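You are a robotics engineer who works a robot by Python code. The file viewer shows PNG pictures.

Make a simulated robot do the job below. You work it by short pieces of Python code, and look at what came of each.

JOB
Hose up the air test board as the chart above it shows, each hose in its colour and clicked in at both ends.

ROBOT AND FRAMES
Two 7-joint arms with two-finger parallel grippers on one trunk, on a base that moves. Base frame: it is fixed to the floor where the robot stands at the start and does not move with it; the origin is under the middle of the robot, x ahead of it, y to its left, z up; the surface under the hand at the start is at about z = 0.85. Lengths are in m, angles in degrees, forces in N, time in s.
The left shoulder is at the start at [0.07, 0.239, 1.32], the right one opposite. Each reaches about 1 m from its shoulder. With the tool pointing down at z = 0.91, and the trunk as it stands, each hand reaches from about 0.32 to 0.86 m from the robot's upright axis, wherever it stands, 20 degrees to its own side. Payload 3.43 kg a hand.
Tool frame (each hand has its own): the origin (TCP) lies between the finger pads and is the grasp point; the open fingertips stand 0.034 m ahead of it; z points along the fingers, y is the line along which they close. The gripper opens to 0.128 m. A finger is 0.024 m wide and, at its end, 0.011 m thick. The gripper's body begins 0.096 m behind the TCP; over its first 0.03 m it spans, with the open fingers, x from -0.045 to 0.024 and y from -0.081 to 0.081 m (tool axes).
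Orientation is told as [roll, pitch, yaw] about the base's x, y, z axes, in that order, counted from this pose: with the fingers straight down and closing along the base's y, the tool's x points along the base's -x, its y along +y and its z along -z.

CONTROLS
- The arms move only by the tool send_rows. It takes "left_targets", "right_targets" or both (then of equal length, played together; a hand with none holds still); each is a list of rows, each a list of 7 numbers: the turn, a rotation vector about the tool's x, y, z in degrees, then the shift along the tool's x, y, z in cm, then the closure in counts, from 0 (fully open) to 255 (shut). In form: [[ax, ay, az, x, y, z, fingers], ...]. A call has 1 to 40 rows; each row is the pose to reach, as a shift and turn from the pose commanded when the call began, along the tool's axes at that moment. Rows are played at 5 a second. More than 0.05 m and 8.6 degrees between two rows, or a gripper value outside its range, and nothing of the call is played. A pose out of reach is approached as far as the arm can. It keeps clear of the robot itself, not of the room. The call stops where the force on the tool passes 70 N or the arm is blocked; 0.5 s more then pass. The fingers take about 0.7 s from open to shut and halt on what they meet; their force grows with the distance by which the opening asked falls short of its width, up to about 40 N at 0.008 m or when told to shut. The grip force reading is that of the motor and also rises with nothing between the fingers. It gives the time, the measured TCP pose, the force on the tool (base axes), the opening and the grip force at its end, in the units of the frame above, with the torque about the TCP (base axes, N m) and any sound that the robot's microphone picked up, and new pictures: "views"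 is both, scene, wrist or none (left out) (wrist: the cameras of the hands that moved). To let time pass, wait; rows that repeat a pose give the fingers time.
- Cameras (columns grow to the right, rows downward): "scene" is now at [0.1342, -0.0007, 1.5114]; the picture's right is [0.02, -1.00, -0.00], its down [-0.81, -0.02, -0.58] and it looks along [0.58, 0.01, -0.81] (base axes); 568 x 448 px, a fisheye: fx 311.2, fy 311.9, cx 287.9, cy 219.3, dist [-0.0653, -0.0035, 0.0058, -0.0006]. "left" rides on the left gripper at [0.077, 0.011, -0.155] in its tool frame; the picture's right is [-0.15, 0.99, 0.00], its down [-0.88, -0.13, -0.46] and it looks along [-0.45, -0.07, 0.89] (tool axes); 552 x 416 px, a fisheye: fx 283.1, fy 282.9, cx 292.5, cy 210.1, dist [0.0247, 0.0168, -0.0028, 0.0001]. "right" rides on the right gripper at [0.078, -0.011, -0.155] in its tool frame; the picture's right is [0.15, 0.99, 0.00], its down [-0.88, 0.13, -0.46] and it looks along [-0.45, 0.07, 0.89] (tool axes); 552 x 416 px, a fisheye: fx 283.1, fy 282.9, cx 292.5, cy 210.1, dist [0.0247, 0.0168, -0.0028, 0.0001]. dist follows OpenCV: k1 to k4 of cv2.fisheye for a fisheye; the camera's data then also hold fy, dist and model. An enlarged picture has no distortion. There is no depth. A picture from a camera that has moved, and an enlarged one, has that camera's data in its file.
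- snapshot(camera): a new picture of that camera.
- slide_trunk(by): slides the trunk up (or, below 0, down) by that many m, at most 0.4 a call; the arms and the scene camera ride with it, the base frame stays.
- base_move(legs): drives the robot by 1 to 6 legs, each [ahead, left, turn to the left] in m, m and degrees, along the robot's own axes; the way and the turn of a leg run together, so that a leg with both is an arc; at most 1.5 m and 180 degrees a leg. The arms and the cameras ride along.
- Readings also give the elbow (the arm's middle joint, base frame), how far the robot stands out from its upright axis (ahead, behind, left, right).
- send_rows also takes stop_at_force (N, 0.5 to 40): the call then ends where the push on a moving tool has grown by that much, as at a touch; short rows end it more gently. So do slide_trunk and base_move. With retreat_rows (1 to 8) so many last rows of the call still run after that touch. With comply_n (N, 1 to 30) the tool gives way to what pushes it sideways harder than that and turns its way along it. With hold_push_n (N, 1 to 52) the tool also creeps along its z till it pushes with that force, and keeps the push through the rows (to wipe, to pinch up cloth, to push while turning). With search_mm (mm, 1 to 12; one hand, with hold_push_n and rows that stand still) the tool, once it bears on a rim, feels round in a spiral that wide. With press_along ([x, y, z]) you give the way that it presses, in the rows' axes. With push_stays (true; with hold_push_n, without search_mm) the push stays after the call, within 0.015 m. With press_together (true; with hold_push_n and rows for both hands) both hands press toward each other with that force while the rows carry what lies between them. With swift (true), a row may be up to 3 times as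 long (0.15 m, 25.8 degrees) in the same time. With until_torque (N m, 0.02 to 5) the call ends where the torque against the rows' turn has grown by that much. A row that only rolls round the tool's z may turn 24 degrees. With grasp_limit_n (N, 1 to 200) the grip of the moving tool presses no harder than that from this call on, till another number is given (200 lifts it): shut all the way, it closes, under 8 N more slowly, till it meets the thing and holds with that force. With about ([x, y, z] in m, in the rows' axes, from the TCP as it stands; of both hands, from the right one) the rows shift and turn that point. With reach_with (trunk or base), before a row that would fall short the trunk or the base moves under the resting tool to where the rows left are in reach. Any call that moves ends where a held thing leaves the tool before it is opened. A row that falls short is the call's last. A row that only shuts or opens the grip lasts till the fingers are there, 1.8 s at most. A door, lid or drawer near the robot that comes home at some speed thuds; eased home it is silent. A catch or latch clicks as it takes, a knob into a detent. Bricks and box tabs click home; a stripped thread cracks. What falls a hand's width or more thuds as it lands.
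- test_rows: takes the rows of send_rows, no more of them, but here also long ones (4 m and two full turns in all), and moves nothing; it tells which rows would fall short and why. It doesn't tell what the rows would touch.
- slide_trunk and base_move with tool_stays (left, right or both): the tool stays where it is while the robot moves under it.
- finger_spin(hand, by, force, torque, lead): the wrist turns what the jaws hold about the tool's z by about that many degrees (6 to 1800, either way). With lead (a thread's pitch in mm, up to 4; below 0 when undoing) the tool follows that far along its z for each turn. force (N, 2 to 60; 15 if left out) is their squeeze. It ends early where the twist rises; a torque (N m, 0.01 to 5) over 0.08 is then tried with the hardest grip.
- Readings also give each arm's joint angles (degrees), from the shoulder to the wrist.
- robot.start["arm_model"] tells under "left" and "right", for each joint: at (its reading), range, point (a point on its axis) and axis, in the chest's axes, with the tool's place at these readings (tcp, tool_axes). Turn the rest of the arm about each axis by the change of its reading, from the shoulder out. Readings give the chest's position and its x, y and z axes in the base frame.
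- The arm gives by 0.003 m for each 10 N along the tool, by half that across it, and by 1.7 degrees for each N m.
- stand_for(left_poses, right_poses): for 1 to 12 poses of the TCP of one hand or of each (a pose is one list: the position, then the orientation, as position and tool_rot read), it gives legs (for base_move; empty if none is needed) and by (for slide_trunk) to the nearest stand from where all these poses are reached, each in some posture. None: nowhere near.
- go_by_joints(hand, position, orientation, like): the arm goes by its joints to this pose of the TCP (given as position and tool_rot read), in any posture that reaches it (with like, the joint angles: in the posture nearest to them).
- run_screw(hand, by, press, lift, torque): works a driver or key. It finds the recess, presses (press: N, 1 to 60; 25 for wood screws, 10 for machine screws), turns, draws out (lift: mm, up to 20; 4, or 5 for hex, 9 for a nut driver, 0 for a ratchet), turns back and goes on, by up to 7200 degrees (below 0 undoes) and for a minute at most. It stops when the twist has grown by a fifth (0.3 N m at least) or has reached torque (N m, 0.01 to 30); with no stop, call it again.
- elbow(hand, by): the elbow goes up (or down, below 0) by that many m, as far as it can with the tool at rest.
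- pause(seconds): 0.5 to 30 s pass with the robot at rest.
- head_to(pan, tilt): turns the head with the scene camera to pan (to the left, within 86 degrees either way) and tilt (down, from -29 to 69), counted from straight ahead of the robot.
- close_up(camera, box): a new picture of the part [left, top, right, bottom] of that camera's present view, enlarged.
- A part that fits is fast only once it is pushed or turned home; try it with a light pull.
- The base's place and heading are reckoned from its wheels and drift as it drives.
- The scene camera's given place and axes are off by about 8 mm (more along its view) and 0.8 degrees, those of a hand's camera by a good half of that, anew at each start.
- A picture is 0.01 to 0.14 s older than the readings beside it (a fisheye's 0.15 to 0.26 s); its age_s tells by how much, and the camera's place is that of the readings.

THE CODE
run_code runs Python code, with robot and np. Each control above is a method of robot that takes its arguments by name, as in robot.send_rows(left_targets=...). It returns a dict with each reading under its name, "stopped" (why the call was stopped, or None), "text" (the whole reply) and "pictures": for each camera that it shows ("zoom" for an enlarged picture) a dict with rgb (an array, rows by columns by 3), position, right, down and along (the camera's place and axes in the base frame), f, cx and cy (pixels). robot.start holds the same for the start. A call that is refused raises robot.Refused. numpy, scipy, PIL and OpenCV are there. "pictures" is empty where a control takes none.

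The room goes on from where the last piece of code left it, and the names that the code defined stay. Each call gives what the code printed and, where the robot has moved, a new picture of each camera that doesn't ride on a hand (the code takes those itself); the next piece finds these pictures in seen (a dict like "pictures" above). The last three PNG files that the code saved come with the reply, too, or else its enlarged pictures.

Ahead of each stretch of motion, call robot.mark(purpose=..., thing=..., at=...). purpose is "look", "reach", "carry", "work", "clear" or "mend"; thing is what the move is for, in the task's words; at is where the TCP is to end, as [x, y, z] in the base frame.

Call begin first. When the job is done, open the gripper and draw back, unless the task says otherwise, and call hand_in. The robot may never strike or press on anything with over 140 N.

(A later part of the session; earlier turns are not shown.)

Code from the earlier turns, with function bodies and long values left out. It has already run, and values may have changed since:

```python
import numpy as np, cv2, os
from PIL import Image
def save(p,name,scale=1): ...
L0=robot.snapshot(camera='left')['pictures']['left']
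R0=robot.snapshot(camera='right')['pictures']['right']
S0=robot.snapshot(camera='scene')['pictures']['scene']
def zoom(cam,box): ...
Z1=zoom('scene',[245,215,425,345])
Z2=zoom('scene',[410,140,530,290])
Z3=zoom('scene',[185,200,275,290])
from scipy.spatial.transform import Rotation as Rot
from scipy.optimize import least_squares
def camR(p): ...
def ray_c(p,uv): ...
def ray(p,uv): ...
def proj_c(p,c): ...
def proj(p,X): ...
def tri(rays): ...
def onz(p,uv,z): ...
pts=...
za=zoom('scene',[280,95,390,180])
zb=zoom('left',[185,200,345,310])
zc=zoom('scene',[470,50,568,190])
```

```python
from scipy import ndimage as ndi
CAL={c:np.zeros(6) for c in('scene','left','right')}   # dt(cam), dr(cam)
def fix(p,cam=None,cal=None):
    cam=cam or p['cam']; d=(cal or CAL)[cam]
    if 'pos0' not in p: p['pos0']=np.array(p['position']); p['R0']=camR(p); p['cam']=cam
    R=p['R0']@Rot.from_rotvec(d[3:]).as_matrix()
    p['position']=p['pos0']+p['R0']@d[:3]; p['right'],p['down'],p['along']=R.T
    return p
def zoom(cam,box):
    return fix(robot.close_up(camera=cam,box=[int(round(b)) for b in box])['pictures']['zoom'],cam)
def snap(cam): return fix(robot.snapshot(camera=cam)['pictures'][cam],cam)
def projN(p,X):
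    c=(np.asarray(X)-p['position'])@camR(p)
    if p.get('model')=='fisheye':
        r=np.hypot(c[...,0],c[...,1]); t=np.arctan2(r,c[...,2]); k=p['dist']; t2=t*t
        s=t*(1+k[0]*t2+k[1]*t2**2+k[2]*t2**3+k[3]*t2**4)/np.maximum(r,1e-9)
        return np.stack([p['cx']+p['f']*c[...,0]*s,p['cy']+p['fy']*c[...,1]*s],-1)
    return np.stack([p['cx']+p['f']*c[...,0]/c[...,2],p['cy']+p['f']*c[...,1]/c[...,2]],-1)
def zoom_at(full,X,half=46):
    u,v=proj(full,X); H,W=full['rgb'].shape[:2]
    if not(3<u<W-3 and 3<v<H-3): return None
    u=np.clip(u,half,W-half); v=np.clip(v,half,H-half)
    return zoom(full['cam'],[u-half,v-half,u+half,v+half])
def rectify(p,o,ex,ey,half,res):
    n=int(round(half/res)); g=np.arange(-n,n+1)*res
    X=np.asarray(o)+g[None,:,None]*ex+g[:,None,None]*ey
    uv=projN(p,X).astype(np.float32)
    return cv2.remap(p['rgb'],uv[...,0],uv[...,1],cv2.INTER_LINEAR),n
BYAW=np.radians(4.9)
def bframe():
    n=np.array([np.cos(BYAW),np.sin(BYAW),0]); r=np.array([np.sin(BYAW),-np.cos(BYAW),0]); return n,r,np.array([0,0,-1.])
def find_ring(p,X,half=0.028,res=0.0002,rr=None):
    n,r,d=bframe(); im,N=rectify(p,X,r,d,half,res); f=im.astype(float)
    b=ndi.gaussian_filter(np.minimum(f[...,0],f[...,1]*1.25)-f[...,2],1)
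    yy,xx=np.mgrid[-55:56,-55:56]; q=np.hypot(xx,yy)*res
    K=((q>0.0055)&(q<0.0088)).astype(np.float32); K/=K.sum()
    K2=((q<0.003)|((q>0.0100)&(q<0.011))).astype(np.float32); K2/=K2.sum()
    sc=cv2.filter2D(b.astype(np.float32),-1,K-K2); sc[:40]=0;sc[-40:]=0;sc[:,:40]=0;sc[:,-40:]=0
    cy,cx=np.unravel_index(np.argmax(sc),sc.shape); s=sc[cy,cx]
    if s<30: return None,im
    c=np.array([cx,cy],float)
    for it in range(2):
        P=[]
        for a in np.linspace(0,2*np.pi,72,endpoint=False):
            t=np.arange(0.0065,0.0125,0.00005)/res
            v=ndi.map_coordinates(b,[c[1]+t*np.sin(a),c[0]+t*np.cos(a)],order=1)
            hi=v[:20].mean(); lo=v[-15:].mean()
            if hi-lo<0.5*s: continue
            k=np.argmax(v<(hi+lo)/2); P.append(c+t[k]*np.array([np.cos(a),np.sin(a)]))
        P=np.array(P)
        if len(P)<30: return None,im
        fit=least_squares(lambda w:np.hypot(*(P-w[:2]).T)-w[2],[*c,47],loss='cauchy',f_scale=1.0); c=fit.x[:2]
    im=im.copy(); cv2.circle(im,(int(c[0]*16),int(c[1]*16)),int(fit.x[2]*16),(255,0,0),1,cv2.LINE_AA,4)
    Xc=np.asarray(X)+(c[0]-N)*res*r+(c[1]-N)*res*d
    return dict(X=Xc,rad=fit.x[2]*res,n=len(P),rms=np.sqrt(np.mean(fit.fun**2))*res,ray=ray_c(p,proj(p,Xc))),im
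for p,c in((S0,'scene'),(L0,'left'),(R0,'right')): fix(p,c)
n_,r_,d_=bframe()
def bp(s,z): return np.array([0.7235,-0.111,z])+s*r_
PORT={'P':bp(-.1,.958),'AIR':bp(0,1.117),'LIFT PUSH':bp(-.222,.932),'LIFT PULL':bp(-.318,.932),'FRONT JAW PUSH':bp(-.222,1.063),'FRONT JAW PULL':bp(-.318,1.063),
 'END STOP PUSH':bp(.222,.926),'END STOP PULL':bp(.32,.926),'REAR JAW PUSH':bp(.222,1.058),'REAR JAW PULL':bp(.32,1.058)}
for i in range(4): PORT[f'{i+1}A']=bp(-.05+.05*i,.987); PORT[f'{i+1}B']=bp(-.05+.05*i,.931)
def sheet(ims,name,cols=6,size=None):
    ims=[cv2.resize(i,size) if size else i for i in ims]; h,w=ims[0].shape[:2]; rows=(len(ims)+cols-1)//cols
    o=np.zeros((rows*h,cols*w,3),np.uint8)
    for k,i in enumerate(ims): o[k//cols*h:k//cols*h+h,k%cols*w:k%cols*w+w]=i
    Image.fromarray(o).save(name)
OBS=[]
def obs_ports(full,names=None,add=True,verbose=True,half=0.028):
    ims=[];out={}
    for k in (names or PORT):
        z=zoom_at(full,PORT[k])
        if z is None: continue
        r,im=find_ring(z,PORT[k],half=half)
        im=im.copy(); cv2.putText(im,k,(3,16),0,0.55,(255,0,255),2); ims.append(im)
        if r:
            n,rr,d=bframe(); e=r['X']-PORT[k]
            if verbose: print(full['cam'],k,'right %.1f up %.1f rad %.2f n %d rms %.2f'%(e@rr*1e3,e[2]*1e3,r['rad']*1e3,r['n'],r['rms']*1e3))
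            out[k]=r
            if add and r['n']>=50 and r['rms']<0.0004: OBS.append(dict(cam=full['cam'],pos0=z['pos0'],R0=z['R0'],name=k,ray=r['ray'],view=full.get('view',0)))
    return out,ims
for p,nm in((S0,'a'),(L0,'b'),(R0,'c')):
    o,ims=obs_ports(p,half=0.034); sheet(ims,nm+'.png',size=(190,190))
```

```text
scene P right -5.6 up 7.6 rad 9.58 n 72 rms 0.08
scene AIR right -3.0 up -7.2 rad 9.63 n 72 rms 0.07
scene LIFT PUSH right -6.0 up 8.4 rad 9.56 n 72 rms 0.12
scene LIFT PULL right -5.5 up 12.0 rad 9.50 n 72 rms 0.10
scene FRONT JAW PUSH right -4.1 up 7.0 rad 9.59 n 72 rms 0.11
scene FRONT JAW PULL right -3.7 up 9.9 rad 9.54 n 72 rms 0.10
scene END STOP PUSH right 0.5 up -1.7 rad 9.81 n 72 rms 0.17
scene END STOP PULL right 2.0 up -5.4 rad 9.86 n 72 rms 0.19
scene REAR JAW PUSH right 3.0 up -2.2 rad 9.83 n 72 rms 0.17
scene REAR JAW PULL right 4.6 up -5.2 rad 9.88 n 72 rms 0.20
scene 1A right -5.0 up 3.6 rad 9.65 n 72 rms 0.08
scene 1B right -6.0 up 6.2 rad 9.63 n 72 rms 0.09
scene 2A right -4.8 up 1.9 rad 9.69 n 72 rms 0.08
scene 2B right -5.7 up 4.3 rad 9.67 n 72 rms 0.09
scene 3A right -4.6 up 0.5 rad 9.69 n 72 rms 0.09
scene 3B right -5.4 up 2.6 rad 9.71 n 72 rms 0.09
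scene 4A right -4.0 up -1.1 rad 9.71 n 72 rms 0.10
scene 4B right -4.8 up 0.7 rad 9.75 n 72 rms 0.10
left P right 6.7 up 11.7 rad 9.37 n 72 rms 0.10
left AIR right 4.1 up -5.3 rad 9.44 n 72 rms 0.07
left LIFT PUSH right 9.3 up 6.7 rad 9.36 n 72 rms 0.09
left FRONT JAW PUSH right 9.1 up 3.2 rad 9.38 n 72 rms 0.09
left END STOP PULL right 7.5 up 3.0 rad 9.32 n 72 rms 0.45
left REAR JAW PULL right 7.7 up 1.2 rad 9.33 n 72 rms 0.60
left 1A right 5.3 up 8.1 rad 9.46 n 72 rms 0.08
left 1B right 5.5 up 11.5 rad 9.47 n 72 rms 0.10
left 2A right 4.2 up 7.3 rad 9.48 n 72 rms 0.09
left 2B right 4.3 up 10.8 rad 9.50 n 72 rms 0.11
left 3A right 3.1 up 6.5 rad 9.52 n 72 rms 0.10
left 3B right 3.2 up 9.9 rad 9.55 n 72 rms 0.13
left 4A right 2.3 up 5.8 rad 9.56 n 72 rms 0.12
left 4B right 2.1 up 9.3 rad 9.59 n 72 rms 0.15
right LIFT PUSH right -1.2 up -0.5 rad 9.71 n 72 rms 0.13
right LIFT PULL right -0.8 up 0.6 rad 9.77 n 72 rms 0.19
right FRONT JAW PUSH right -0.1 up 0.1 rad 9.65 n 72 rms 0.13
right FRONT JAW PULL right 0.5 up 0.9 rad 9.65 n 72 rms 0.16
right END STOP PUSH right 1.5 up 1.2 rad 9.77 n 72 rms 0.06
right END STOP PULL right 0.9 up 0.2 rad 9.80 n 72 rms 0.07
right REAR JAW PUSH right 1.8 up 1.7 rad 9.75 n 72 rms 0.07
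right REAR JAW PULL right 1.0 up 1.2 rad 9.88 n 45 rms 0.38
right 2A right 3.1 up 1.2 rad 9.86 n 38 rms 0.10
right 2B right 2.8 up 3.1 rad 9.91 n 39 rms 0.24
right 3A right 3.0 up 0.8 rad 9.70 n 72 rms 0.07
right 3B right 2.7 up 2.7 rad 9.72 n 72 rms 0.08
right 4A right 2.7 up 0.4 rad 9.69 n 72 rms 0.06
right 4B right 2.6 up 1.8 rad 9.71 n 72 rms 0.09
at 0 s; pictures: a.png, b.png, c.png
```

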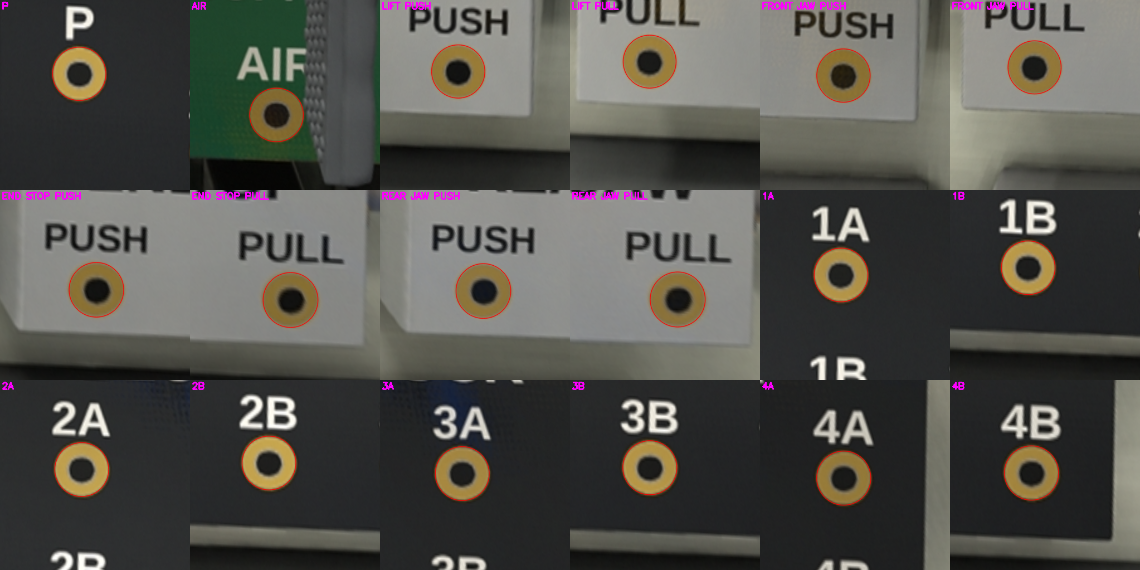

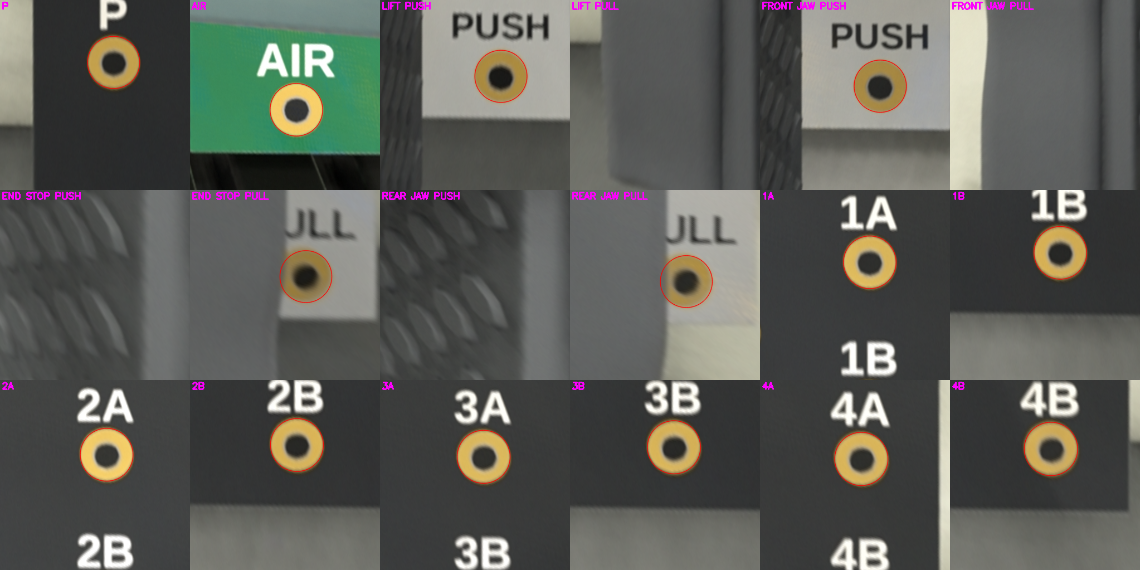

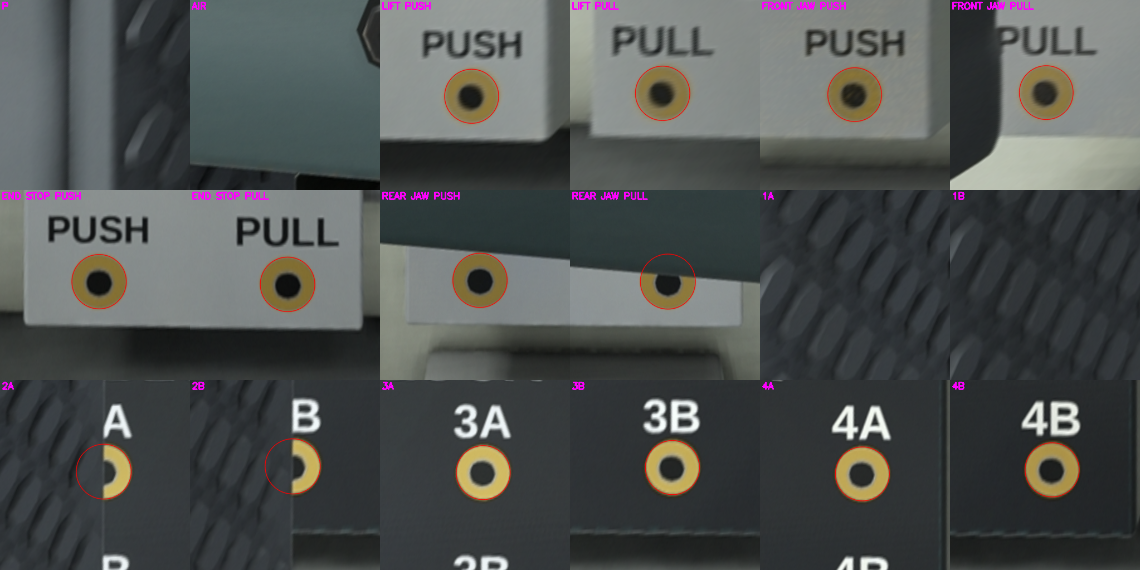

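```python
ZP=0.858
# plug: scene pixel (2x picture) of body centre, of pin tip, colour
PL0={'Y1a':((413,439),(430,434),'y'),'Y1b':((420,468),(437,465),'y'),'Y2a':((449,563),(470,557),'y'),'Y2b':((451,605),(473,607),'y'),
'B1a':((503,446),(491,435),'b'),'B1b':((479,474),(465,465),'b'),'B2a':((755,471),(768,461),'b'),'B2b':((787,505),(799,495),'b'),
'Y3a':((791,549),(805,548),'y'),'Y3b':((809,577),(826,574),'y'),'Ra':((542,573),(520,575),'r'),'Rb':((539,641),(515,646),'r'),
'B3a':((1003,501),(1015,502),'b'),'B3b':((1010,532),(1022,533),'b'),'B4a':((922,435),(920,448),'b'),'B4b':((948,449),(947,461),'b'),
'Y4a':((1004,432),(1014,442),'y'),'Y4b':((1012,429),(1020,440),'y')}
PLUG={}
for k,(c,t,col) in PL0.items():
    C=onz(S0,np.array(c)/2-.25,ZP);T=onz(S0,np.array(t)/2-.25,ZP)
    PLUG[k]=dict(c=C,h=np.arctan2(*(T-C)[1::-1]),col=col)
ims=[]
for k,v in PLUG.items():
    z=zoom_at(S0,v['c']); im,N=rectify(z,v['c'],np.array([np.cos(v['h']),np.sin(v['h']),0]),np.array([np.sin(v['h']),-np.cos(v['h']),0]),0.036,0.0002)
    im=im.copy(); cv2.putText(im,k,(3,16),0,0.55,(255,0,255),2)
    for t in range(-3,4): cv2.line(im,(N+50*t,0),(N+50*t,30),(255,255,255),1); cv2.line(im,(0,N+50*t),(20,N+50*t),(255,255,255),1)
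    ims.append(im); print(k,v['c'],round(np.degrees(v['h'])))
sheet(ims[:9],'a.png',3);sheet(ims[9:],'b.png',3)
```

```text
Y1a [0.5959 0.2261 0.858 ] -69
Y1b [0.5507 0.2088 0.858 ] -77
Y2a [0.4205 0.154  0.858 ] -70
Y2b [0.3681 0.1461 0.858 ] -92
B1a [0.5871 0.1035 0.858 ] 45
B1b [0.5439 0.1303 0.858 ] 56
B2a [ 0.5538 -0.2213  0.858 ] -53
B2b [ 0.5031 -0.2575  0.858 ] -53
Y3a [ 0.4416 -0.2536  0.858 ] -88
Y3b [ 0.4034 -0.272   0.858 ] -83
Ra [0.4124 0.0448 0.858 ] 98
Rb [0.3303 0.0447 0.858 ] 105
B3a [ 0.4987 -0.6273  0.858 ] -96
B3b [ 0.4464 -0.6223  0.858 ] -98
B4a [ 0.6167 -0.5039  0.858 ] 153
B4b [ 0.5919 -0.5463  0.858 ] 155
Y4a [ 0.6268 -0.6869  0.858 ] -142
Y4b [ 0.6336 -0.7104  0.858 ] -156
at 0 s; pictures: a.png, b.png
```

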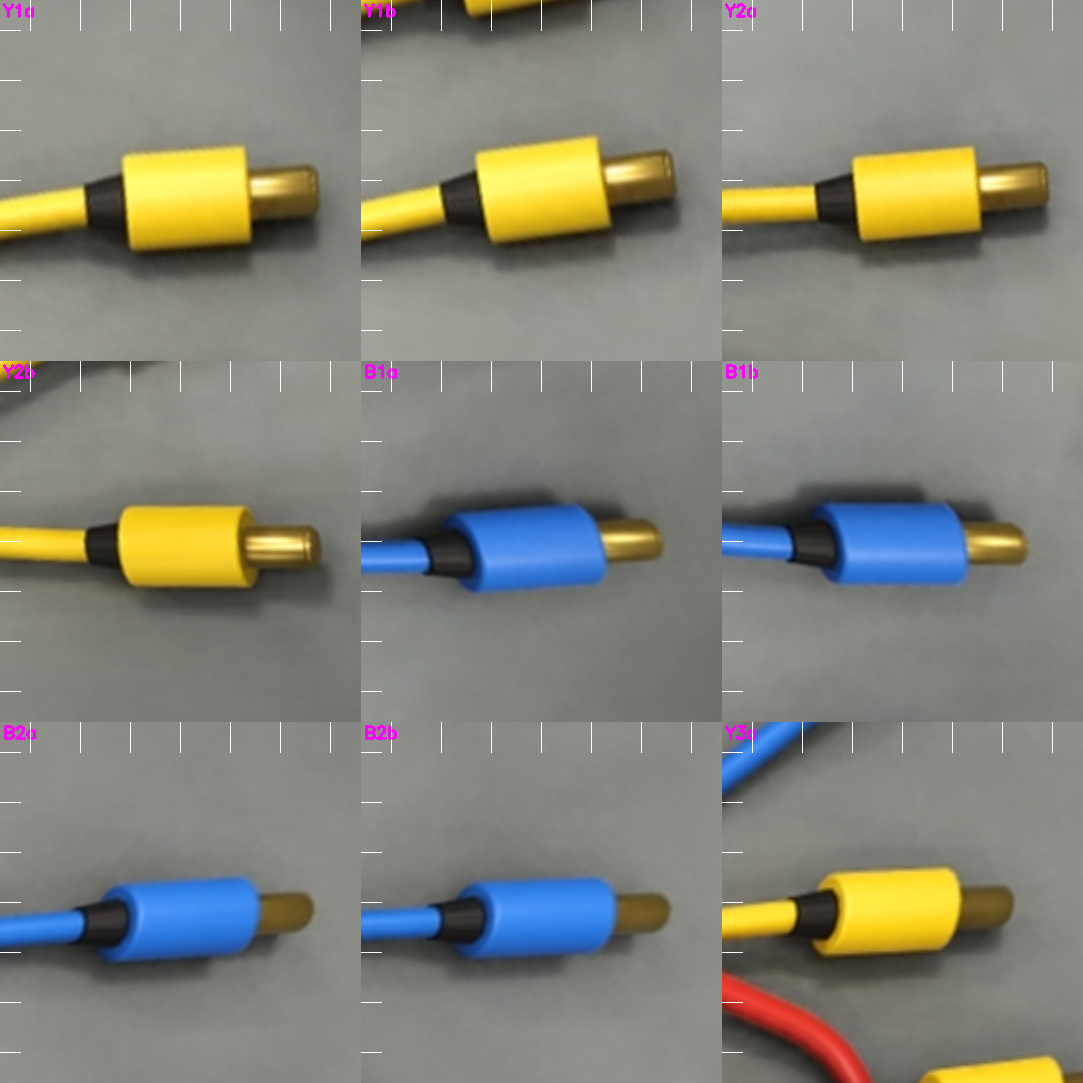

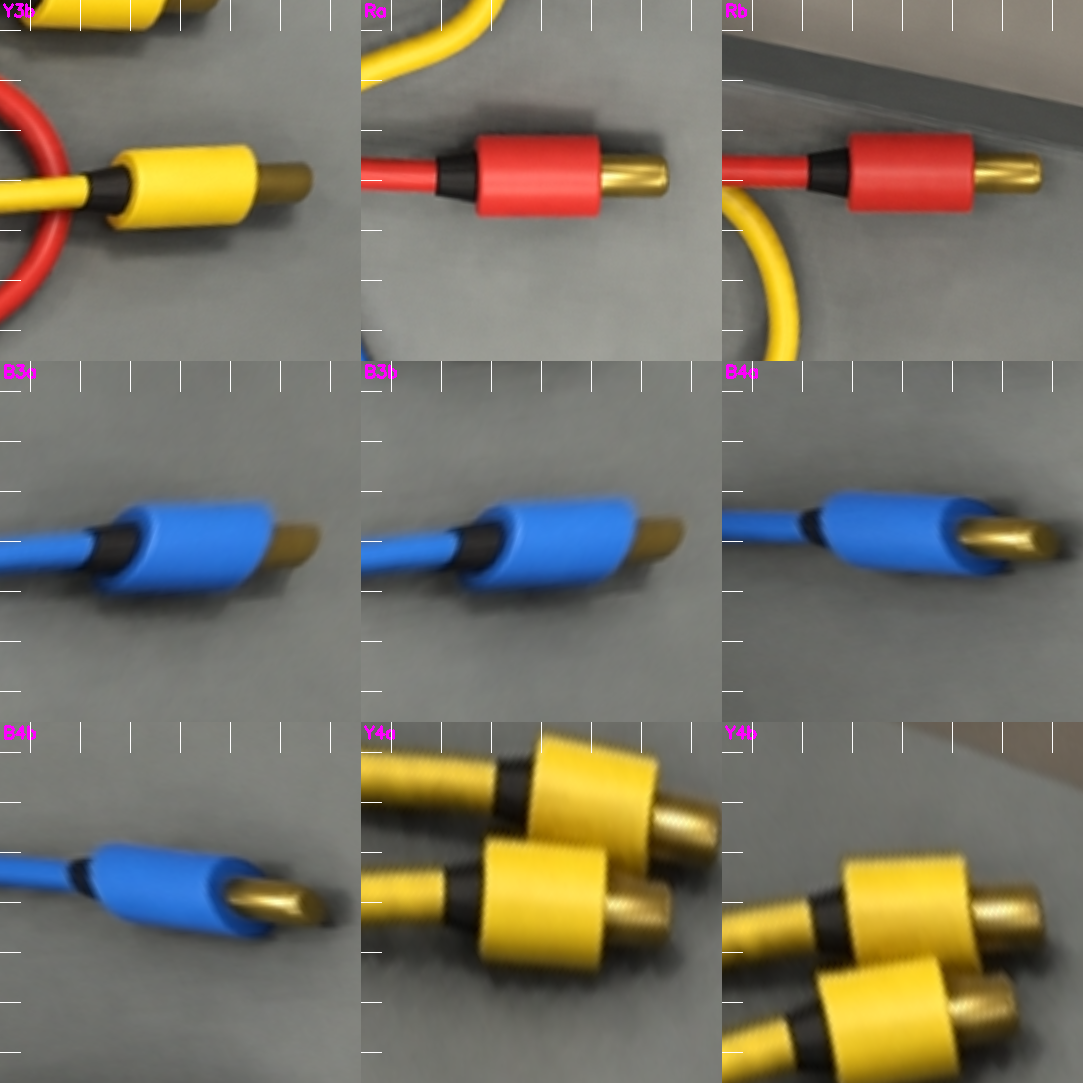

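```python
RB,LB,RP,LP=0.0075,0.024,0.004,0.014
def axis_of(h,e=0): return np.array([np.cos(h)*np.cos(e),np.sin(h)*np.cos(e),np.sin(e)])
def basis(a):
    u=np.cross([0,0,1.],a); u/=np.linalg.norm(u); return u,np.cross(a,u)
def cyl_pts(c,a,segs,n=40):
    u,v=basis(a); t=np.linspace(0,2*np.pi,n,endpoint=False); ring=np.cos(t)[:,None]*u+np.sin(t)[:,None]*v
    return np.concatenate([c+a*s+r*ring for s,r in segs])
def segs_all(): return [[(-LB/2,RB-.0004),(-LB/2+.0004,RB),(LB/2-.0004,RB),(LB/2,RB-.0004)],[(LB/2,RP),(LB/2+LP-.001,RP),(LB/2+LP,RP-.001)],[(-LB/2,.0052),(-LB/2-.008,.004),(-LB/2-.02,.004)]]
def chroma(p):
    if 'chr' not in p:
        f=p['rgb'].astype(np.float32); p['chr']=ndi.gaussian_filter(f-f.mean(2,keepdims=True),(0.8,0.8,0))
    return p['chr']
def outline(p,c,a,step=0.001,occl=None):
    P3=[cyl_pts(c,a,s) for s in segs_all()]; P2=[projN(p,x).astype(np.float32) for x in P3]
    idx=[cv2.convexHull(x,returnPoints=False)[:,0] for x in P2]; H=[x[i] for x,i in zip(P2,idx)]
    sc=p['f']/np.linalg.norm(c-p['position']); out=[]
    u,v=basis(a); B=np.array([a,u,v])
    for j in (0,1):
        X=P3[j][idx[j]]; U=H[j]; cen=U.mean(0)
        seg=np.linalg.norm(np.roll(U,-1,0)-U,axis=1); cs=np.r_[0,np.cumsum(seg)]
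        for s in np.arange(0,cs[-1],step*sc*(1 if j==0 else .7)):
            i=min(np.searchsorted(cs,s,'right')-1,len(U)-1); w=(s-cs[i])/max(seg[i],1e-9); k=(i+1)%len(U)
            q=U[i]*(1-w)+U[k]*w; tt=(U[k]-U[i])/max(seg[i],1e-9); nn=np.array([tt[1],-tt[0]])
            if nn@(q-cen)<0: nn=-nn
            qq=q+nn*0.0012*sc
            if any(cv2.pointPolygonTest(H[m],(float(z[0]),float(z[1])),False)>=0 for m in range(3) if m!=j for z in (q,qq)): continue
            if occl is not None and any(cv2.pointPolygonTest(o,(float(q[0]),float(q[1])),True)>=-0.0012*sc for o in occl): continue
            out.append((B@(X[i]*(1-w)+X[k]*w-c),q,nn,j))
    return out,sc
def edges(p,c,a,rng,occl=None):
    o,sc=outline(p,c,a,occl=occl); C=chroma(p); res=[]
    if not o: return res,sc
    t=np.arange(-rng,rng+1e-9,0.0001)*sc
    Q=np.array([x[1] for x in o]);Nn=np.array([x[2] for x in o])
    uv=(Q[:,None,:]+t[None,:,None]*Nn[:,None,:]).astype(np.float32)
    prof=cv2.remap(C,uv[...,0],uv[...,1],cv2.INTER_LINEAR,borderMode=cv2.BORDER_REPLICATE)
    m=np.linalg.norm(prof,axis=2); g=-ndi.gaussian_filter1d(m,2.5,axis=1,order=1)
    for k,x in enumerate(o):
        i=np.argmax(g[k])
        if i<2 or i>len(t)-3: continue
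        hi=m[k,max(0,i-8):i].max(); lo=m[k,i:i+9].min()
        if hi-lo<14 or lo>0.6*hi: continue
        res.append((x[0],Q[k]+t[i]*Nn[k],Nn[k],x[3]))
    return res,sc
def coarse(p,c,h,col,half=0.03):
    best=None; res=0.0005
    im,N=rectify(p,c,np.array([1.,0,0]),np.array([0,-1.,0]),half+0.03,res); f=im.astype(np.float32)
    s={'y':np.minimum(f[...,0],f[...,1])-f[...,2],'b':f[...,2]-f[...,0],'r':f[...,0]-np.maximum(f[...,1],f[...,2])}[col]
    m=(s>70).astype(np.uint8); dt=cv2.distanceTransform(m,cv2.DIST_L2,3)
    lab,n=ndi.label(dt*res>0.0052)
    cs=[np.array(ndi.center_of_mass(lab==i+1)) for i in range(n) if (lab==i+1).sum()>60]
    if not cs: return None
    q=min(cs,key=lambda q:np.hypot(*(q-N)))
    if np.hypot(*(q-N))*res>half: return None
    return c+np.array([(q[1]-N)*res,-(q[0]-N)*res,0])
def fit_plug(pics,c,h,e=0,sig=(1,1,1e-5,1,1e-4),rngs=(0.004,0.003,0.002,0.0015,0.0012),occl=None,frame=None):
    F=np.eye(3) if frame is None else frame
    x0=np.zeros(5); x=x0.copy(); c0=np.array(c,float)
    def pose(x): return c0+F@x[:3],axis_of(h+x[3],e+x[4])
    for rng in rngs:
        cc,a=pose(x); E=[edges(p,cc,a,rng,occl[i] if occl else None) for i,p in enumerate(pics)]
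        if sum(len(q[0]) for q in E)<12: return None
        E=[(p,np.array([r[0] for r in q]),np.array([r[1] for r in q]),np.array([r[2] for r in q]),sc) for p,(q,sc) in zip(pics,E) if len(q)]
        def f(x):
            cc,a=pose(x); u,v=basis(a); B=np.array([a,u,v])
            r=np.concatenate([((projN(p,cc+L@B)-Q)*Nn).sum(1)/sc/0.0003 for p,L,Q,Nn,sc in E])
            r=np.sign(r)*np.sqrt(np.log1p(r*r))
            return np.r_[r,3*x/np.array(sig)]
        s=least_squares(f,x,x_scale=[1e-3]*3+[.02,.02],diff_step=None); x=s.x
    cc,a=pose(x); r=s.fun[:-5]
    return dict(c=cc,h=h+x[3],e=e+x[4],a=a,n=len(r),good=int((np.abs(r)<0.85).sum()))
def draw_plug(p,c,a,size=280,label=None,extra=None,half=0.035):
    sc=p['f']/np.linalg.norm(c-p['position']); q=proj(p,c+a*0.004); k=size/(2*half*sc)
    M=np.array([[k,0,size/2-k*q[0]],[0,k,size/2-k*q[1]]]); im=cv2.warpAffine(p['rgb'],M,(size,size),flags=cv2.INTER_CUBIC)
    for s in segs_all()[:2]:
        U=projN(p,cyl_pts(c,a,s))@M[:,:2].T+M[:,2]; Hh=cv2.convexHull((U*16).astype(np.int32)); cv2.polylines(im,[Hh],True,(0,255,0),1,cv2.LINE_AA,4)
    for U in (extra or []):
        U=np.asarray(U)@M[:,:2].T+M[:,2]; cv2.polylines(im,[(U*16).astype(np.int32)],True,(255,0,255),1,cv2.LINE_AA,4)
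    if label: cv2.putText(im,label,(3,16),0,0.55,(255,0,255),2)
    return im
POBS=[]
for p,nm in((S0,'a'),(L0,'b'),(R0,'c')):
    ims=[]
    for k,v in PLUG.items():
        g=v['c']+({'scene':np.zeros(3),'left':np.array([0,-.02,0]),'right':np.array([0,-.008,0])}[p['cam']])
        z=zoom_at(p,g)
        if z is None: continue
        c=coarse(z,g,v['h'],v['col']) if k[:2]!='Y4' else g
        r=fit_plug([z],c,v['h']) if c is not None else None
        if r is None: print(p['cam'],k,'none'); continue
        print(p['cam'],k,r['c'],round(np.degrees(r['h']),1),r['n'],r['good'])
        ims.append(draw_plug(z,r['c'],r['a'],190,k)); POBS.append(dict(cam=p['cam'],pos0=z['pos0'],R0=z['R0'],name=k,ray=ray_c(z,proj(z,r['c'])),good=r['good'],h=r['h'],view=0))
    sheet(ims,nm+'.png')
```

```text
scene Y1a [0.5931 0.2235 0.858 ] -65.1 114 88
scene Y1b [0.549  0.2079 0.858 ] -69.4 115 97
scene Y2a [0.419  0.1503 0.858 ] -64.8 115 96
scene Y2b [0.3671 0.145  0.858 ] -92.2 111 73
scene B1a [0.5856 0.0999 0.858 ] 49.5 95 77
scene B1b [0.5428 0.1277 0.858 ] 56.1 99 80
scene B2a [ 0.5503 -0.2222  0.858 ] -48.3 98 72
scene B2b [ 0.4993 -0.2575  0.858 ] -50.0 101 59
scene Y3a [ 0.4397 -0.2499  0.858 ] -84.6 109 69
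scene Y3b [ 0.402  -0.2711  0.858 ] -80.4 115 76
scene Ra [0.4117 0.0438 0.858 ] 97.5 110 72
scene Rb [0.3284 0.0458 0.858 ] 104.6 115 85
scene B3a [ 0.4977 -0.6267  0.858 ] -92.9 114 55
scene B3b [ 0.4459 -0.6224  0.858 ] -96.5 107 56
scene B4a [ 0.6142 -0.5044  0.858 ] 150.1 104 55
scene B4b [ 0.5907 -0.5488  0.858 ] 146.5 103 52
scene Y4a [ 0.6273 -0.6873  0.858 ] -142.8 72 43
scene Y4b [ 0.6307 -0.7071  0.858 ] -155.5 75 52
left Y1a [0.5902 0.2044 0.858 ] -63.9 126 88
left Y1b [0.5474 0.1889 0.858 ] -68.1 126 75
left Y2a [0.4213 0.131  0.858 ] -63.6 136 84
left Y2b [0.3703 0.1253 0.858 ] -93.3 124 70
left B1a [0.5858 0.0822 0.858 ] 51.3 108 67
left B1b [0.5433 0.1089 0.858 ] 56.6 111 63
left B2a [ 0.5581 -0.2364  0.858 ] -48.8 108 71
left B2b [ 0.5086 -0.2721  0.858 ] -50.5 109 73
left Y3a [ 0.4488 -0.2655  0.858 ] -80.5 106 58
left Y3b [ 0.4117 -0.2878  0.858 ] -80.2 120 61
left Ra [0.4158 0.0247 0.858 ] 96.5 127 73
left Rb [0.3313 0.0261 0.858 ] 102.8 147 90
left B3a [ 0.5138 -0.6449  0.858 ] -94.0 111 62
left B3b [ 0.4621 -0.6412  0.858 ] -93.9 113 56
left B4a [ 0.6276 -0.519   0.858 ] 148.4 121 45
left B4b [ 0.6052 -0.5643  0.858 ] 146.3 124 55
left Y4a none
left Y4b none
right Y1a [0.5841 0.213  0.858 ] -64.7 134 64
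right Y1b [0.5393 0.2008 0.858 ] -67.6 103 49
right Y2a [0.4132 0.1397 0.858 ] -64.3 144 84
right Y2b [0.3614 0.1333 0.858 ] -92.9 119 63
right B1a [0.5794 0.09   0.858 ] 50.1 98 51
right B1b [0.5363 0.1171 0.858 ] 57.4 112 79
right B2a [ 0.5528 -0.2318  0.858 ] -48.2 114 91
right B2b [ 0.5026 -0.2684  0.858 ] -49.8 114 87
right Y3a [ 0.4421 -0.2605  0.858 ] -82.3 117 76
right Y3b [ 0.4049 -0.2829  0.858 ] -79.5 118 83
right Ra [0.4079 0.0334 0.858 ] 98.5 114 60
right Rb [0.323  0.0388 0.858 ] 106.4 121 61
right B3a [ 0.509  -0.6439  0.858 ] -93.4 123 98
right B3b [ 0.4568 -0.6408  0.858 ] -93.3 128 103
right B4a [ 0.6247 -0.5172  0.858 ] 151.1 95 61
right B4b [ 0.6021 -0.5627  0.858 ] 149.7 98 53
right Y4a none
right Y4b [ 0.6331 -0.7159  0.858 ] -145.3 16 15
at 0 s; pictures: a.png, b.png, c.png
```

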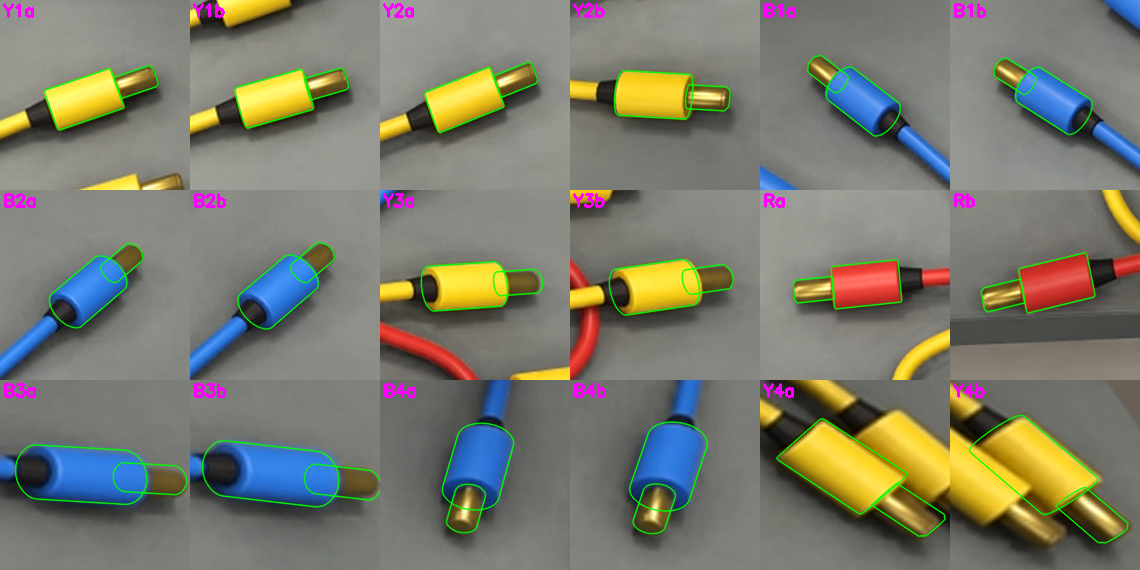

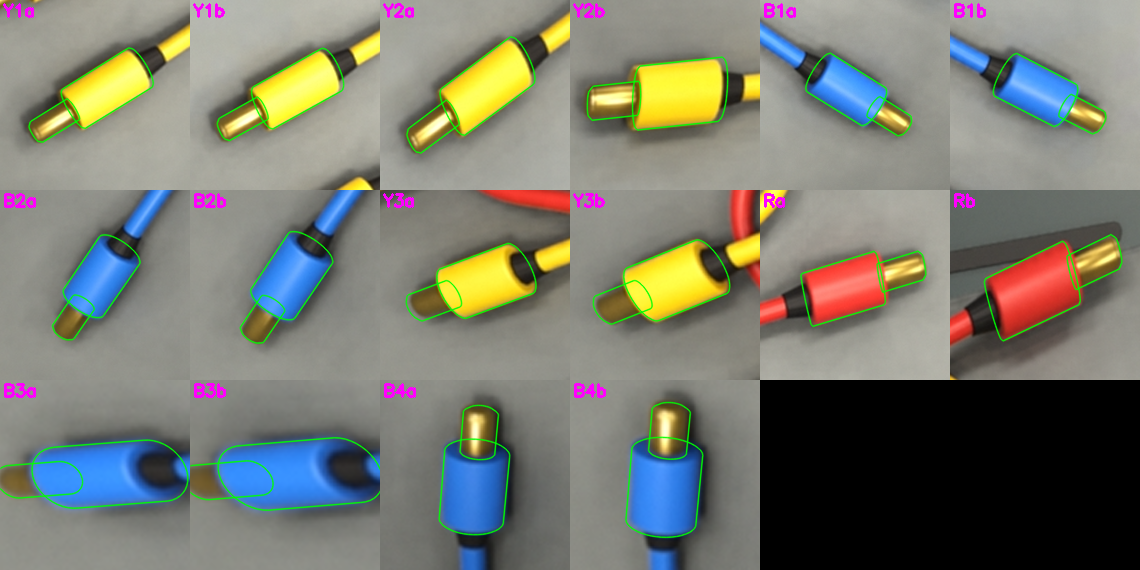

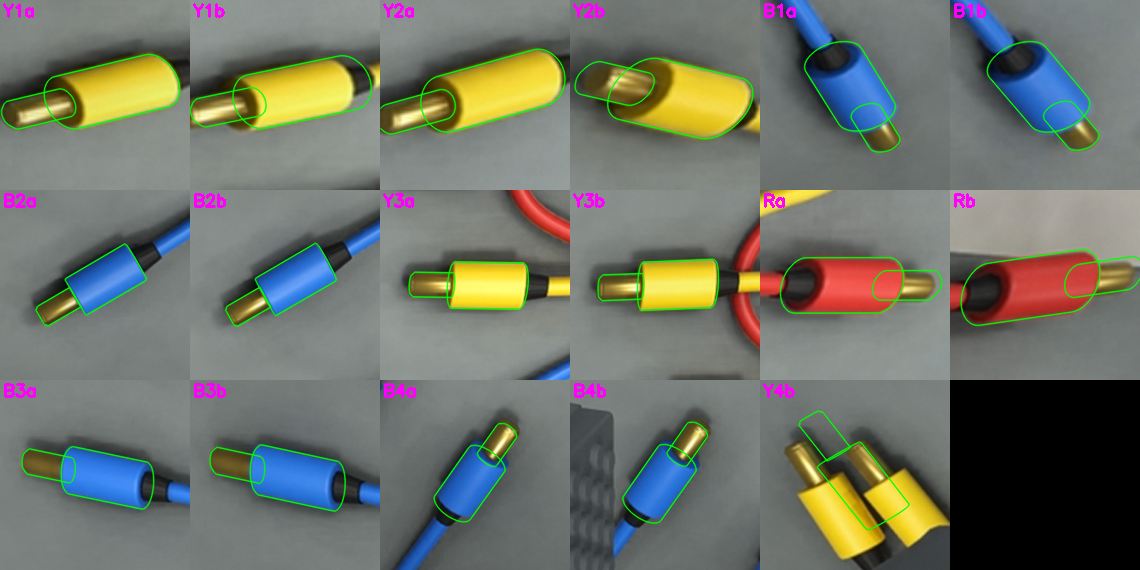

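```python
POBS=[o for o in POBS if o['name'][:2]!='Y4']
ROWS=[['1A','2A','3A','4A'],['1B','2B','3B','4B'],['LIFT PUSH','LIFT PULL'],['FRONT JAW PUSH','FRONT JAW PULL'],['END STOP PUSH','END STOP PULL'],['REAR JAW PUSH','REAR JAW PULL']]
EXTRA=[]   # callables giving further residuals
VS=(0.0004,np.radians(0.06))
def bundle(verbose=True):
    global BYAW,ZP,VIEWD
    cams=['scene','left','right']; pn=list(PORT); qn=sorted({o['name'] for o in POBS})
    views=sorted({(o['cam'],o['view']) for o in OBS+POBS}); vi={v:i for i,v in enumerate(views)}
    q0=[]
    for k in qn:
        o=[o for o in POBS if o['name']==k][0]; d=o['R0']@o['ray']; q0.append(o['pos0']+d*(ZP-o['pos0'][2])/d[2])
    n,r,_=bframe()
    x0=np.r_[np.concatenate([CAL[c] for c in cams]),BYAW,np.mean([PORT[k]@n for k in pn]),ZP,np.concatenate([PORT[k] for k in pn]),np.concatenate(q0),np.zeros(6*len(views))]
    A=OBS+POBS; ci=np.array([cams.index(o['cam']) for o in A]); vv=np.array([vi[(o['cam'],o['view'])] for o in A])
    pi=np.array([pn.index(o['name']) for o in OBS]+[len(pn)+qn.index(o['name']) for o in POBS])
    P0=np.array([o['pos0'] for o in A]);R0_=np.array([o['R0'] for o in A]);RY=np.array([o['ray'] for o in A])
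    sg=np.array([o.get('sig',0.00015) for o in OBS]+[o.get('sig',0.0005) for o in POBS]); N=len(pn)+len(qn)
    def un(x): return x[:18].reshape(3,6),x[18],x[19],x[20],x[21:21+3*N].reshape(N,3),x[21+3*N:].reshape(-1,6)
    def err(x):
        C,yaw,D,zp,X,V=un(x); d=C[ci]+V[vv]
        o=P0+np.einsum('nij,nj->ni',R0_,d[:,:3]); w=np.einsum('nij,nj->ni',R0_,Rot.from_rotvec(d[:,3:]).apply(RY))
        return np.cross(X[pi]-o,w)
    def f(x):
        C,yaw,D,zp,X,V=un(x); n=np.array([np.cos(yaw),np.sin(yaw),0]); e=(err(x)/sg[:,None]).ravel()
        e=np.sign(e)*2*np.sqrt(np.log1p((e/2)**2))
        pr=np.array([[.005,.005,.008]+[np.radians(.55)]*3,[.003,.003,.0045]+[np.radians(.3)]*3,[.003,.003,.0045]+[np.radians(.3)]*3])
        res=[e,(C/pr).ravel(),(V/np.array([VS[0]]*3+[VS[1]]*3)).ravel(),(X[:len(pn)]@n-D)/0.0003,(X[len(pn):,2]-zp)/0.0007,[(zp-0.8575)/0.006]]
        for row in ROWS:
            z=np.array([X[pn.index(k),2] for k in row]); res.append((z-z.mean())/0.0001)
        r=np.array([n[1],-n[0],0]); res.append([(X[pn.index(f'{i}A')]-X[pn.index(f'{i}B')])@r/0.0001 for i in range(1,5)])
        for g in EXTRA: res.append(g(dict(zip(cams,C)),dict(zip(pn,X)),zp))
        return np.concatenate(res)
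    s=least_squares(f,x0,x_scale=1e-3); C,BYAW,D,ZP,X,V=un(s.x); VIEWD=dict(zip(views,V))
    for c,v in zip(cams,C): CAL[c]=v.copy()
    for k,v in zip(pn,X): PORT[k]=v.copy()
    cov=np.linalg.pinv(s.jac.T@s.jac); sd=np.sqrt(np.diag(cov)); e=np.linalg.norm(err(s.x),axis=1)*1e3
    if verbose:
        for i,c in enumerate(cams): print(c,CAL[c][:3]*1e3,np.degrees(CAL[c][3:]),'sd',np.round(sd[6*i:6*i+3]*1e3,1),np.round(np.degrees(sd[6*i+3:6*i+6]),2))
        print('yaw %.2f D %.4f zp %.4f (sd %.1f) port rms %.2f plug rms %.2f'%(np.degrees(BYAW),D,ZP,sd[20]*1e3,np.sqrt(np.mean(e[:len(OBS)]**2)),np.sqrt(np.mean(e[len(OBS):]**2))),'port sd',np.round(sd[21:24]*1e3,1))
    return dict(zip(qn,X[len(pn):]))
Q=bundle()
n_,r_,d_=bframe()
for k,v in PORT.items(): print(k,v,'s %.1f'%((v-PORT['2A'])@r_*1e3))
for k,v in Q.items():
    PLUG[k]['c']=v; PLUG[k]['h']=np.mean([o['h'] for o in POBS if o['name']==k]); print(k,v,round(np.degrees(PLUG[k]['h']),1))
for p in (S0,L0,R0): fix(p)
```

```text
scene [ 7.6117 -2.6228  8.0564] [-0.1696  0.4941 -1.017 ] sd [2.5 2.4 3.5] [0.15 0.14 0.17]
left [ 1.3907 -1.7807 -3.6607] [-0.0426 -0.0876  0.0519] sd [2.3 2.1 2.8] [0.12 0.11 0.17]
right [0.8971 0.2772 2.598 ] [-0.151  -0.3767  0.1551] sd [2.6 2.1 2.9] [0.12 0.11 0.17]
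yaw 4.86 D 0.7149 zp 0.8601 (sd 4.2) port rms 1.52 plug rms 0.68 port sd [3.3 2.6 3.7]
P [ 0.7192 -0.0173  0.9601] s -100.0
AIR [ 0.7274 -0.1164  1.107 ] s -0.5
LIFT PUSH [0.7078 0.104  0.9323] s -221.8
LIFT PULL [0.7006 0.1996 0.9323] s -317.7
FRONT JAW PUSH [0.708  0.1044 1.0621] s -222.2
FRONT JAW PULL [0.7007 0.1999 1.0621] s -318.0
END STOP PUSH [ 0.7465 -0.3422  0.9254] s 226.0
END STOP PULL [ 0.7541 -0.434   0.9254] s 318.2
REAR JAW PUSH [ 0.7466 -0.342   1.0587] s 225.9
REAR JAW PULL [ 0.7547 -0.4394  1.0586] s 323.6
1A [ 0.7238 -0.0671  0.9861] s -50.0
1B [ 0.7239 -0.0672  0.9323] s -49.9
2A [ 0.7278 -0.1169  0.9861] s 0.0
2B [ 0.7278 -0.117   0.9323] s 0.0
3A [ 0.7319 -0.1667  0.986 ] s 49.9
3B [ 0.7318 -0.1668  0.9322] s 50.0
4A [ 0.7357 -0.2165  0.986 ] s 99.8
4B [ 0.7356 -0.2165  0.9322] s 99.9
B1a [0.5835 0.0834 0.8596] 50.3
B1b [0.5409 0.1103 0.8596] 56.7
B2a [ 0.5553 -0.2357  0.86  ] -48.4
B2b [ 0.5055 -0.2716  0.8599] -50.1
B3a [ 0.5104 -0.6449  0.8602] -93.4
B3b [ 0.4585 -0.6414  0.86  ] -94.6
B4a [ 0.6249 -0.5194  0.86  ] 149.9
B4b [ 0.6024 -0.5646  0.8601] 147.5
Ra [0.4131 0.0267 0.8602] 97.5
Rb [0.3295 0.028  0.8609] 104.6
Y1a [0.5883 0.205  0.8596] -64.6
Y1b [0.5444 0.1897 0.8607] -68.4
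Y2a [0.4188 0.1321 0.8599] -64.2
Y2b [0.3677 0.1263 0.8598] -92.8
Y3a [ 0.4456 -0.2641  0.8605] -82.5
Y3b [ 0.4086 -0.2861  0.8605] -80.0
at 0 s; pictures: none, as the robot has not moved
```

```python
def resid(thr=0.4):
    for o in OBS:
        d=CAL[o['cam']]+VIEWD.get((o['cam'],o['view']),0); oo=o['pos0']+o['R0']@d[:3]; w=o['R0']@Rot.from_rotvec(d[3:]).apply(o['ray'])
        v=PORT[o['name']]-oo; e=v-w*(v@w)
        if np.linalg.norm(e)*1e3>thr: print(o['cam'],o['view'],o['name'],e*1e3)
resid(0.25)
```

```text
scene 0 END STOP PUSH [-1.0838  0.5434 -1.4478]
scene 0 END STOP PULL [ 0.6008  4.7142 -2.8746]
left 0 P [-0.5989 -0.0127 -0.3545]
left 0 LIFT PUSH [0.2523 0.0997 0.1573]
left 0 FRONT JAW PUSH [0.369  0.0392 0.2788]
left 0 1A [-0.3927 -0.1201 -0.2342]
left 0 1B [-0.2151  0.0876 -0.1324]
right 0 END STOP PUSH [ 0.4363 -5.3101 -0.4687]
right 0 REAR JAW PUSH [ 1.1418 -5.3811  0.0421]
at 0 s; pictures: none, as the robot has not moved
```

```python
def retri():
    for k in PORT:
        rs=[]
        for o in OBS:
            if o['name']==k:
                d=CAL[o['cam']]; rs.append((o['pos0']+o['R0']@d[:3],o['R0']@Rot.from_rotvec(d[3:]).apply(o['ray'])))
        X,e=tri(rs); PORT[k]=X; print(k,X,e,'depth %.1f'%(X@bframe()[0]*1e3))
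retri()
Q=bundle(); resid(0.25)
n_,r_,d_=bframe()
for k,v in PORT.items(): print(k,v,'s %.1f'%((v-PORT['2A'])@r_*1e3))
```

```text
P [ 0.7212 -0.0173  0.9581] [0.0, 0.0] depth 717.1
AIR [ 0.7273 -0.1164  1.1071] [0.1, 0.1] depth 714.9
LIFT PUSH [0.7072 0.1038 0.933 ] [0.2, 0.1, 0.1] depth 713.4
LIFT PULL [0.7003 0.1996 0.9326] [0.2, 0.2] depth 714.7
FRONT JAW PUSH [0.7072 0.1041 1.0627] [0.1, 0.2, 0.1] depth 713.5
FRONT JAW PULL [0.7006 0.2    1.0621] [0.0, 0.0] depth 715.0
END STOP PUSH [ 0.7394 -0.3381  0.9347] [0.1, 0.1] depth 708.2
END STOP PULL [ 0.7463 -0.4335  0.9351] [0.2, 0.2] depth 706.9
REAR JAW PUSH [ 0.7393 -0.3378  1.0645] [0.2, 0.2] depth 708.0
REAR JAW PULL [ 0.1707 -0.0289  1.4848] [0.0] depth 167.6
1A [ 0.7251 -0.0672  0.9849] [0.0, 0.0] depth 716.8
1B [ 0.7244 -0.0672  0.9319] [0.1, 0.1] depth 716.1
2A [ 0.7284 -0.117   0.9854] [0.0, 0.0] depth 715.9
2B [ 0.7283 -0.117   0.9317] [0.1, 0.1] depth 715.8
3A [ 0.7319 -0.1666  0.9859] [0.1, 0.1, 0.1] depth 715.2
3B [ 0.7318 -0.1667  0.9321] [0.1, 0.1, 0.0] depth 715.1
4A [ 0.7355 -0.2163  0.9862] [0.1, 0.1, 0.1] depth 714.5
4B [ 0.7357 -0.2165  0.9319] [0.0, 0.1, 0.1] depth 714.7
scene [ 7.6105 -2.4003  8.0264] [-0.1541  0.4897 -1.0208] sd [2.5 2.4 3.5] [0.15 0.14 0.17]
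left [ 1.4194 -1.7881 -3.7003] [-0.0437 -0.0834  0.049 ] sd [2.3 2.1 2.8] [0.12 0.11 0.17]
right [0.8567 0.3592 2.5938] [-0.1439 -0.3711  0.1544] sd [2.6 2.1 2.9] [0.12 0.11 0.17]
yaw 4.87 D 0.7150 zp 0.8601 (sd 4.2) port rms 1.33 plug rms 0.68 port sd [3.3 2.6 3.7]
scene 0 END STOP PUSH [ 1.0754  4.2551 -1.3303]
scene 0 END STOP PULL [ 1.5664  4.0775 -1.3769]
scene 0 REAR JAW PUSH [ 1.1071  4.4685 -1.8351]
left 0 P [-0.5939 -0.0132 -0.3516]
left 0 LIFT PUSH [0.2516 0.0973 0.1564]
left 0 FRONT JAW PUSH [0.3674 0.038  0.2772]
left 0 1A [-0.388  -0.1195 -0.2313]
left 0 1B [-0.2062  0.0864 -0.1273]
right 0 END STOP PUSH [ 1.0807 -0.0579  0.7787]
right 0 END STOP PULL [ 1.323  -0.0281  0.984 ]
P [ 0.7192 -0.0172  0.9601] s -100.0
AIR [ 0.7275 -0.1164  1.107 ] s -0.5
LIFT PUSH [0.7079 0.1041 0.9323] s -221.9
LIFT PULL [0.7006 0.1997 0.9323] s -317.8
FRONT JAW PUSH [0.708  0.1045 1.062 ] s -222.2
FRONT JAW PULL [0.7007 0.2    1.062 ] s -318.1
END STOP PUSH [ 0.7463 -0.3371  0.9278] s 221.0
END STOP PULL [ 0.7541 -0.434   0.9278] s 318.2
REAR JAW PUSH [ 0.746  -0.3366  1.0583] s 220.4
REAR JAW PULL [ 0.755  -0.4396  1.0583] s 323.8
1A [ 0.7238 -0.0671  0.986 ] s -50.0
1B [ 0.724  -0.0671  0.9323] s -49.9
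2A [ 0.7278 -0.1169  0.986 ] s 0.0
2B [ 0.7279 -0.1169  0.9322] s 0.0
3A [ 0.7319 -0.1667  0.986 ] s 50.0
3B [ 0.7319 -0.1667  0.9322] s 50.0
4A [ 0.7358 -0.2164  0.986 ] s 99.9
4B [ 0.7357 -0.2165  0.9321] s 99.9
at 0 s; pictures: none, as the robot has not moved
```

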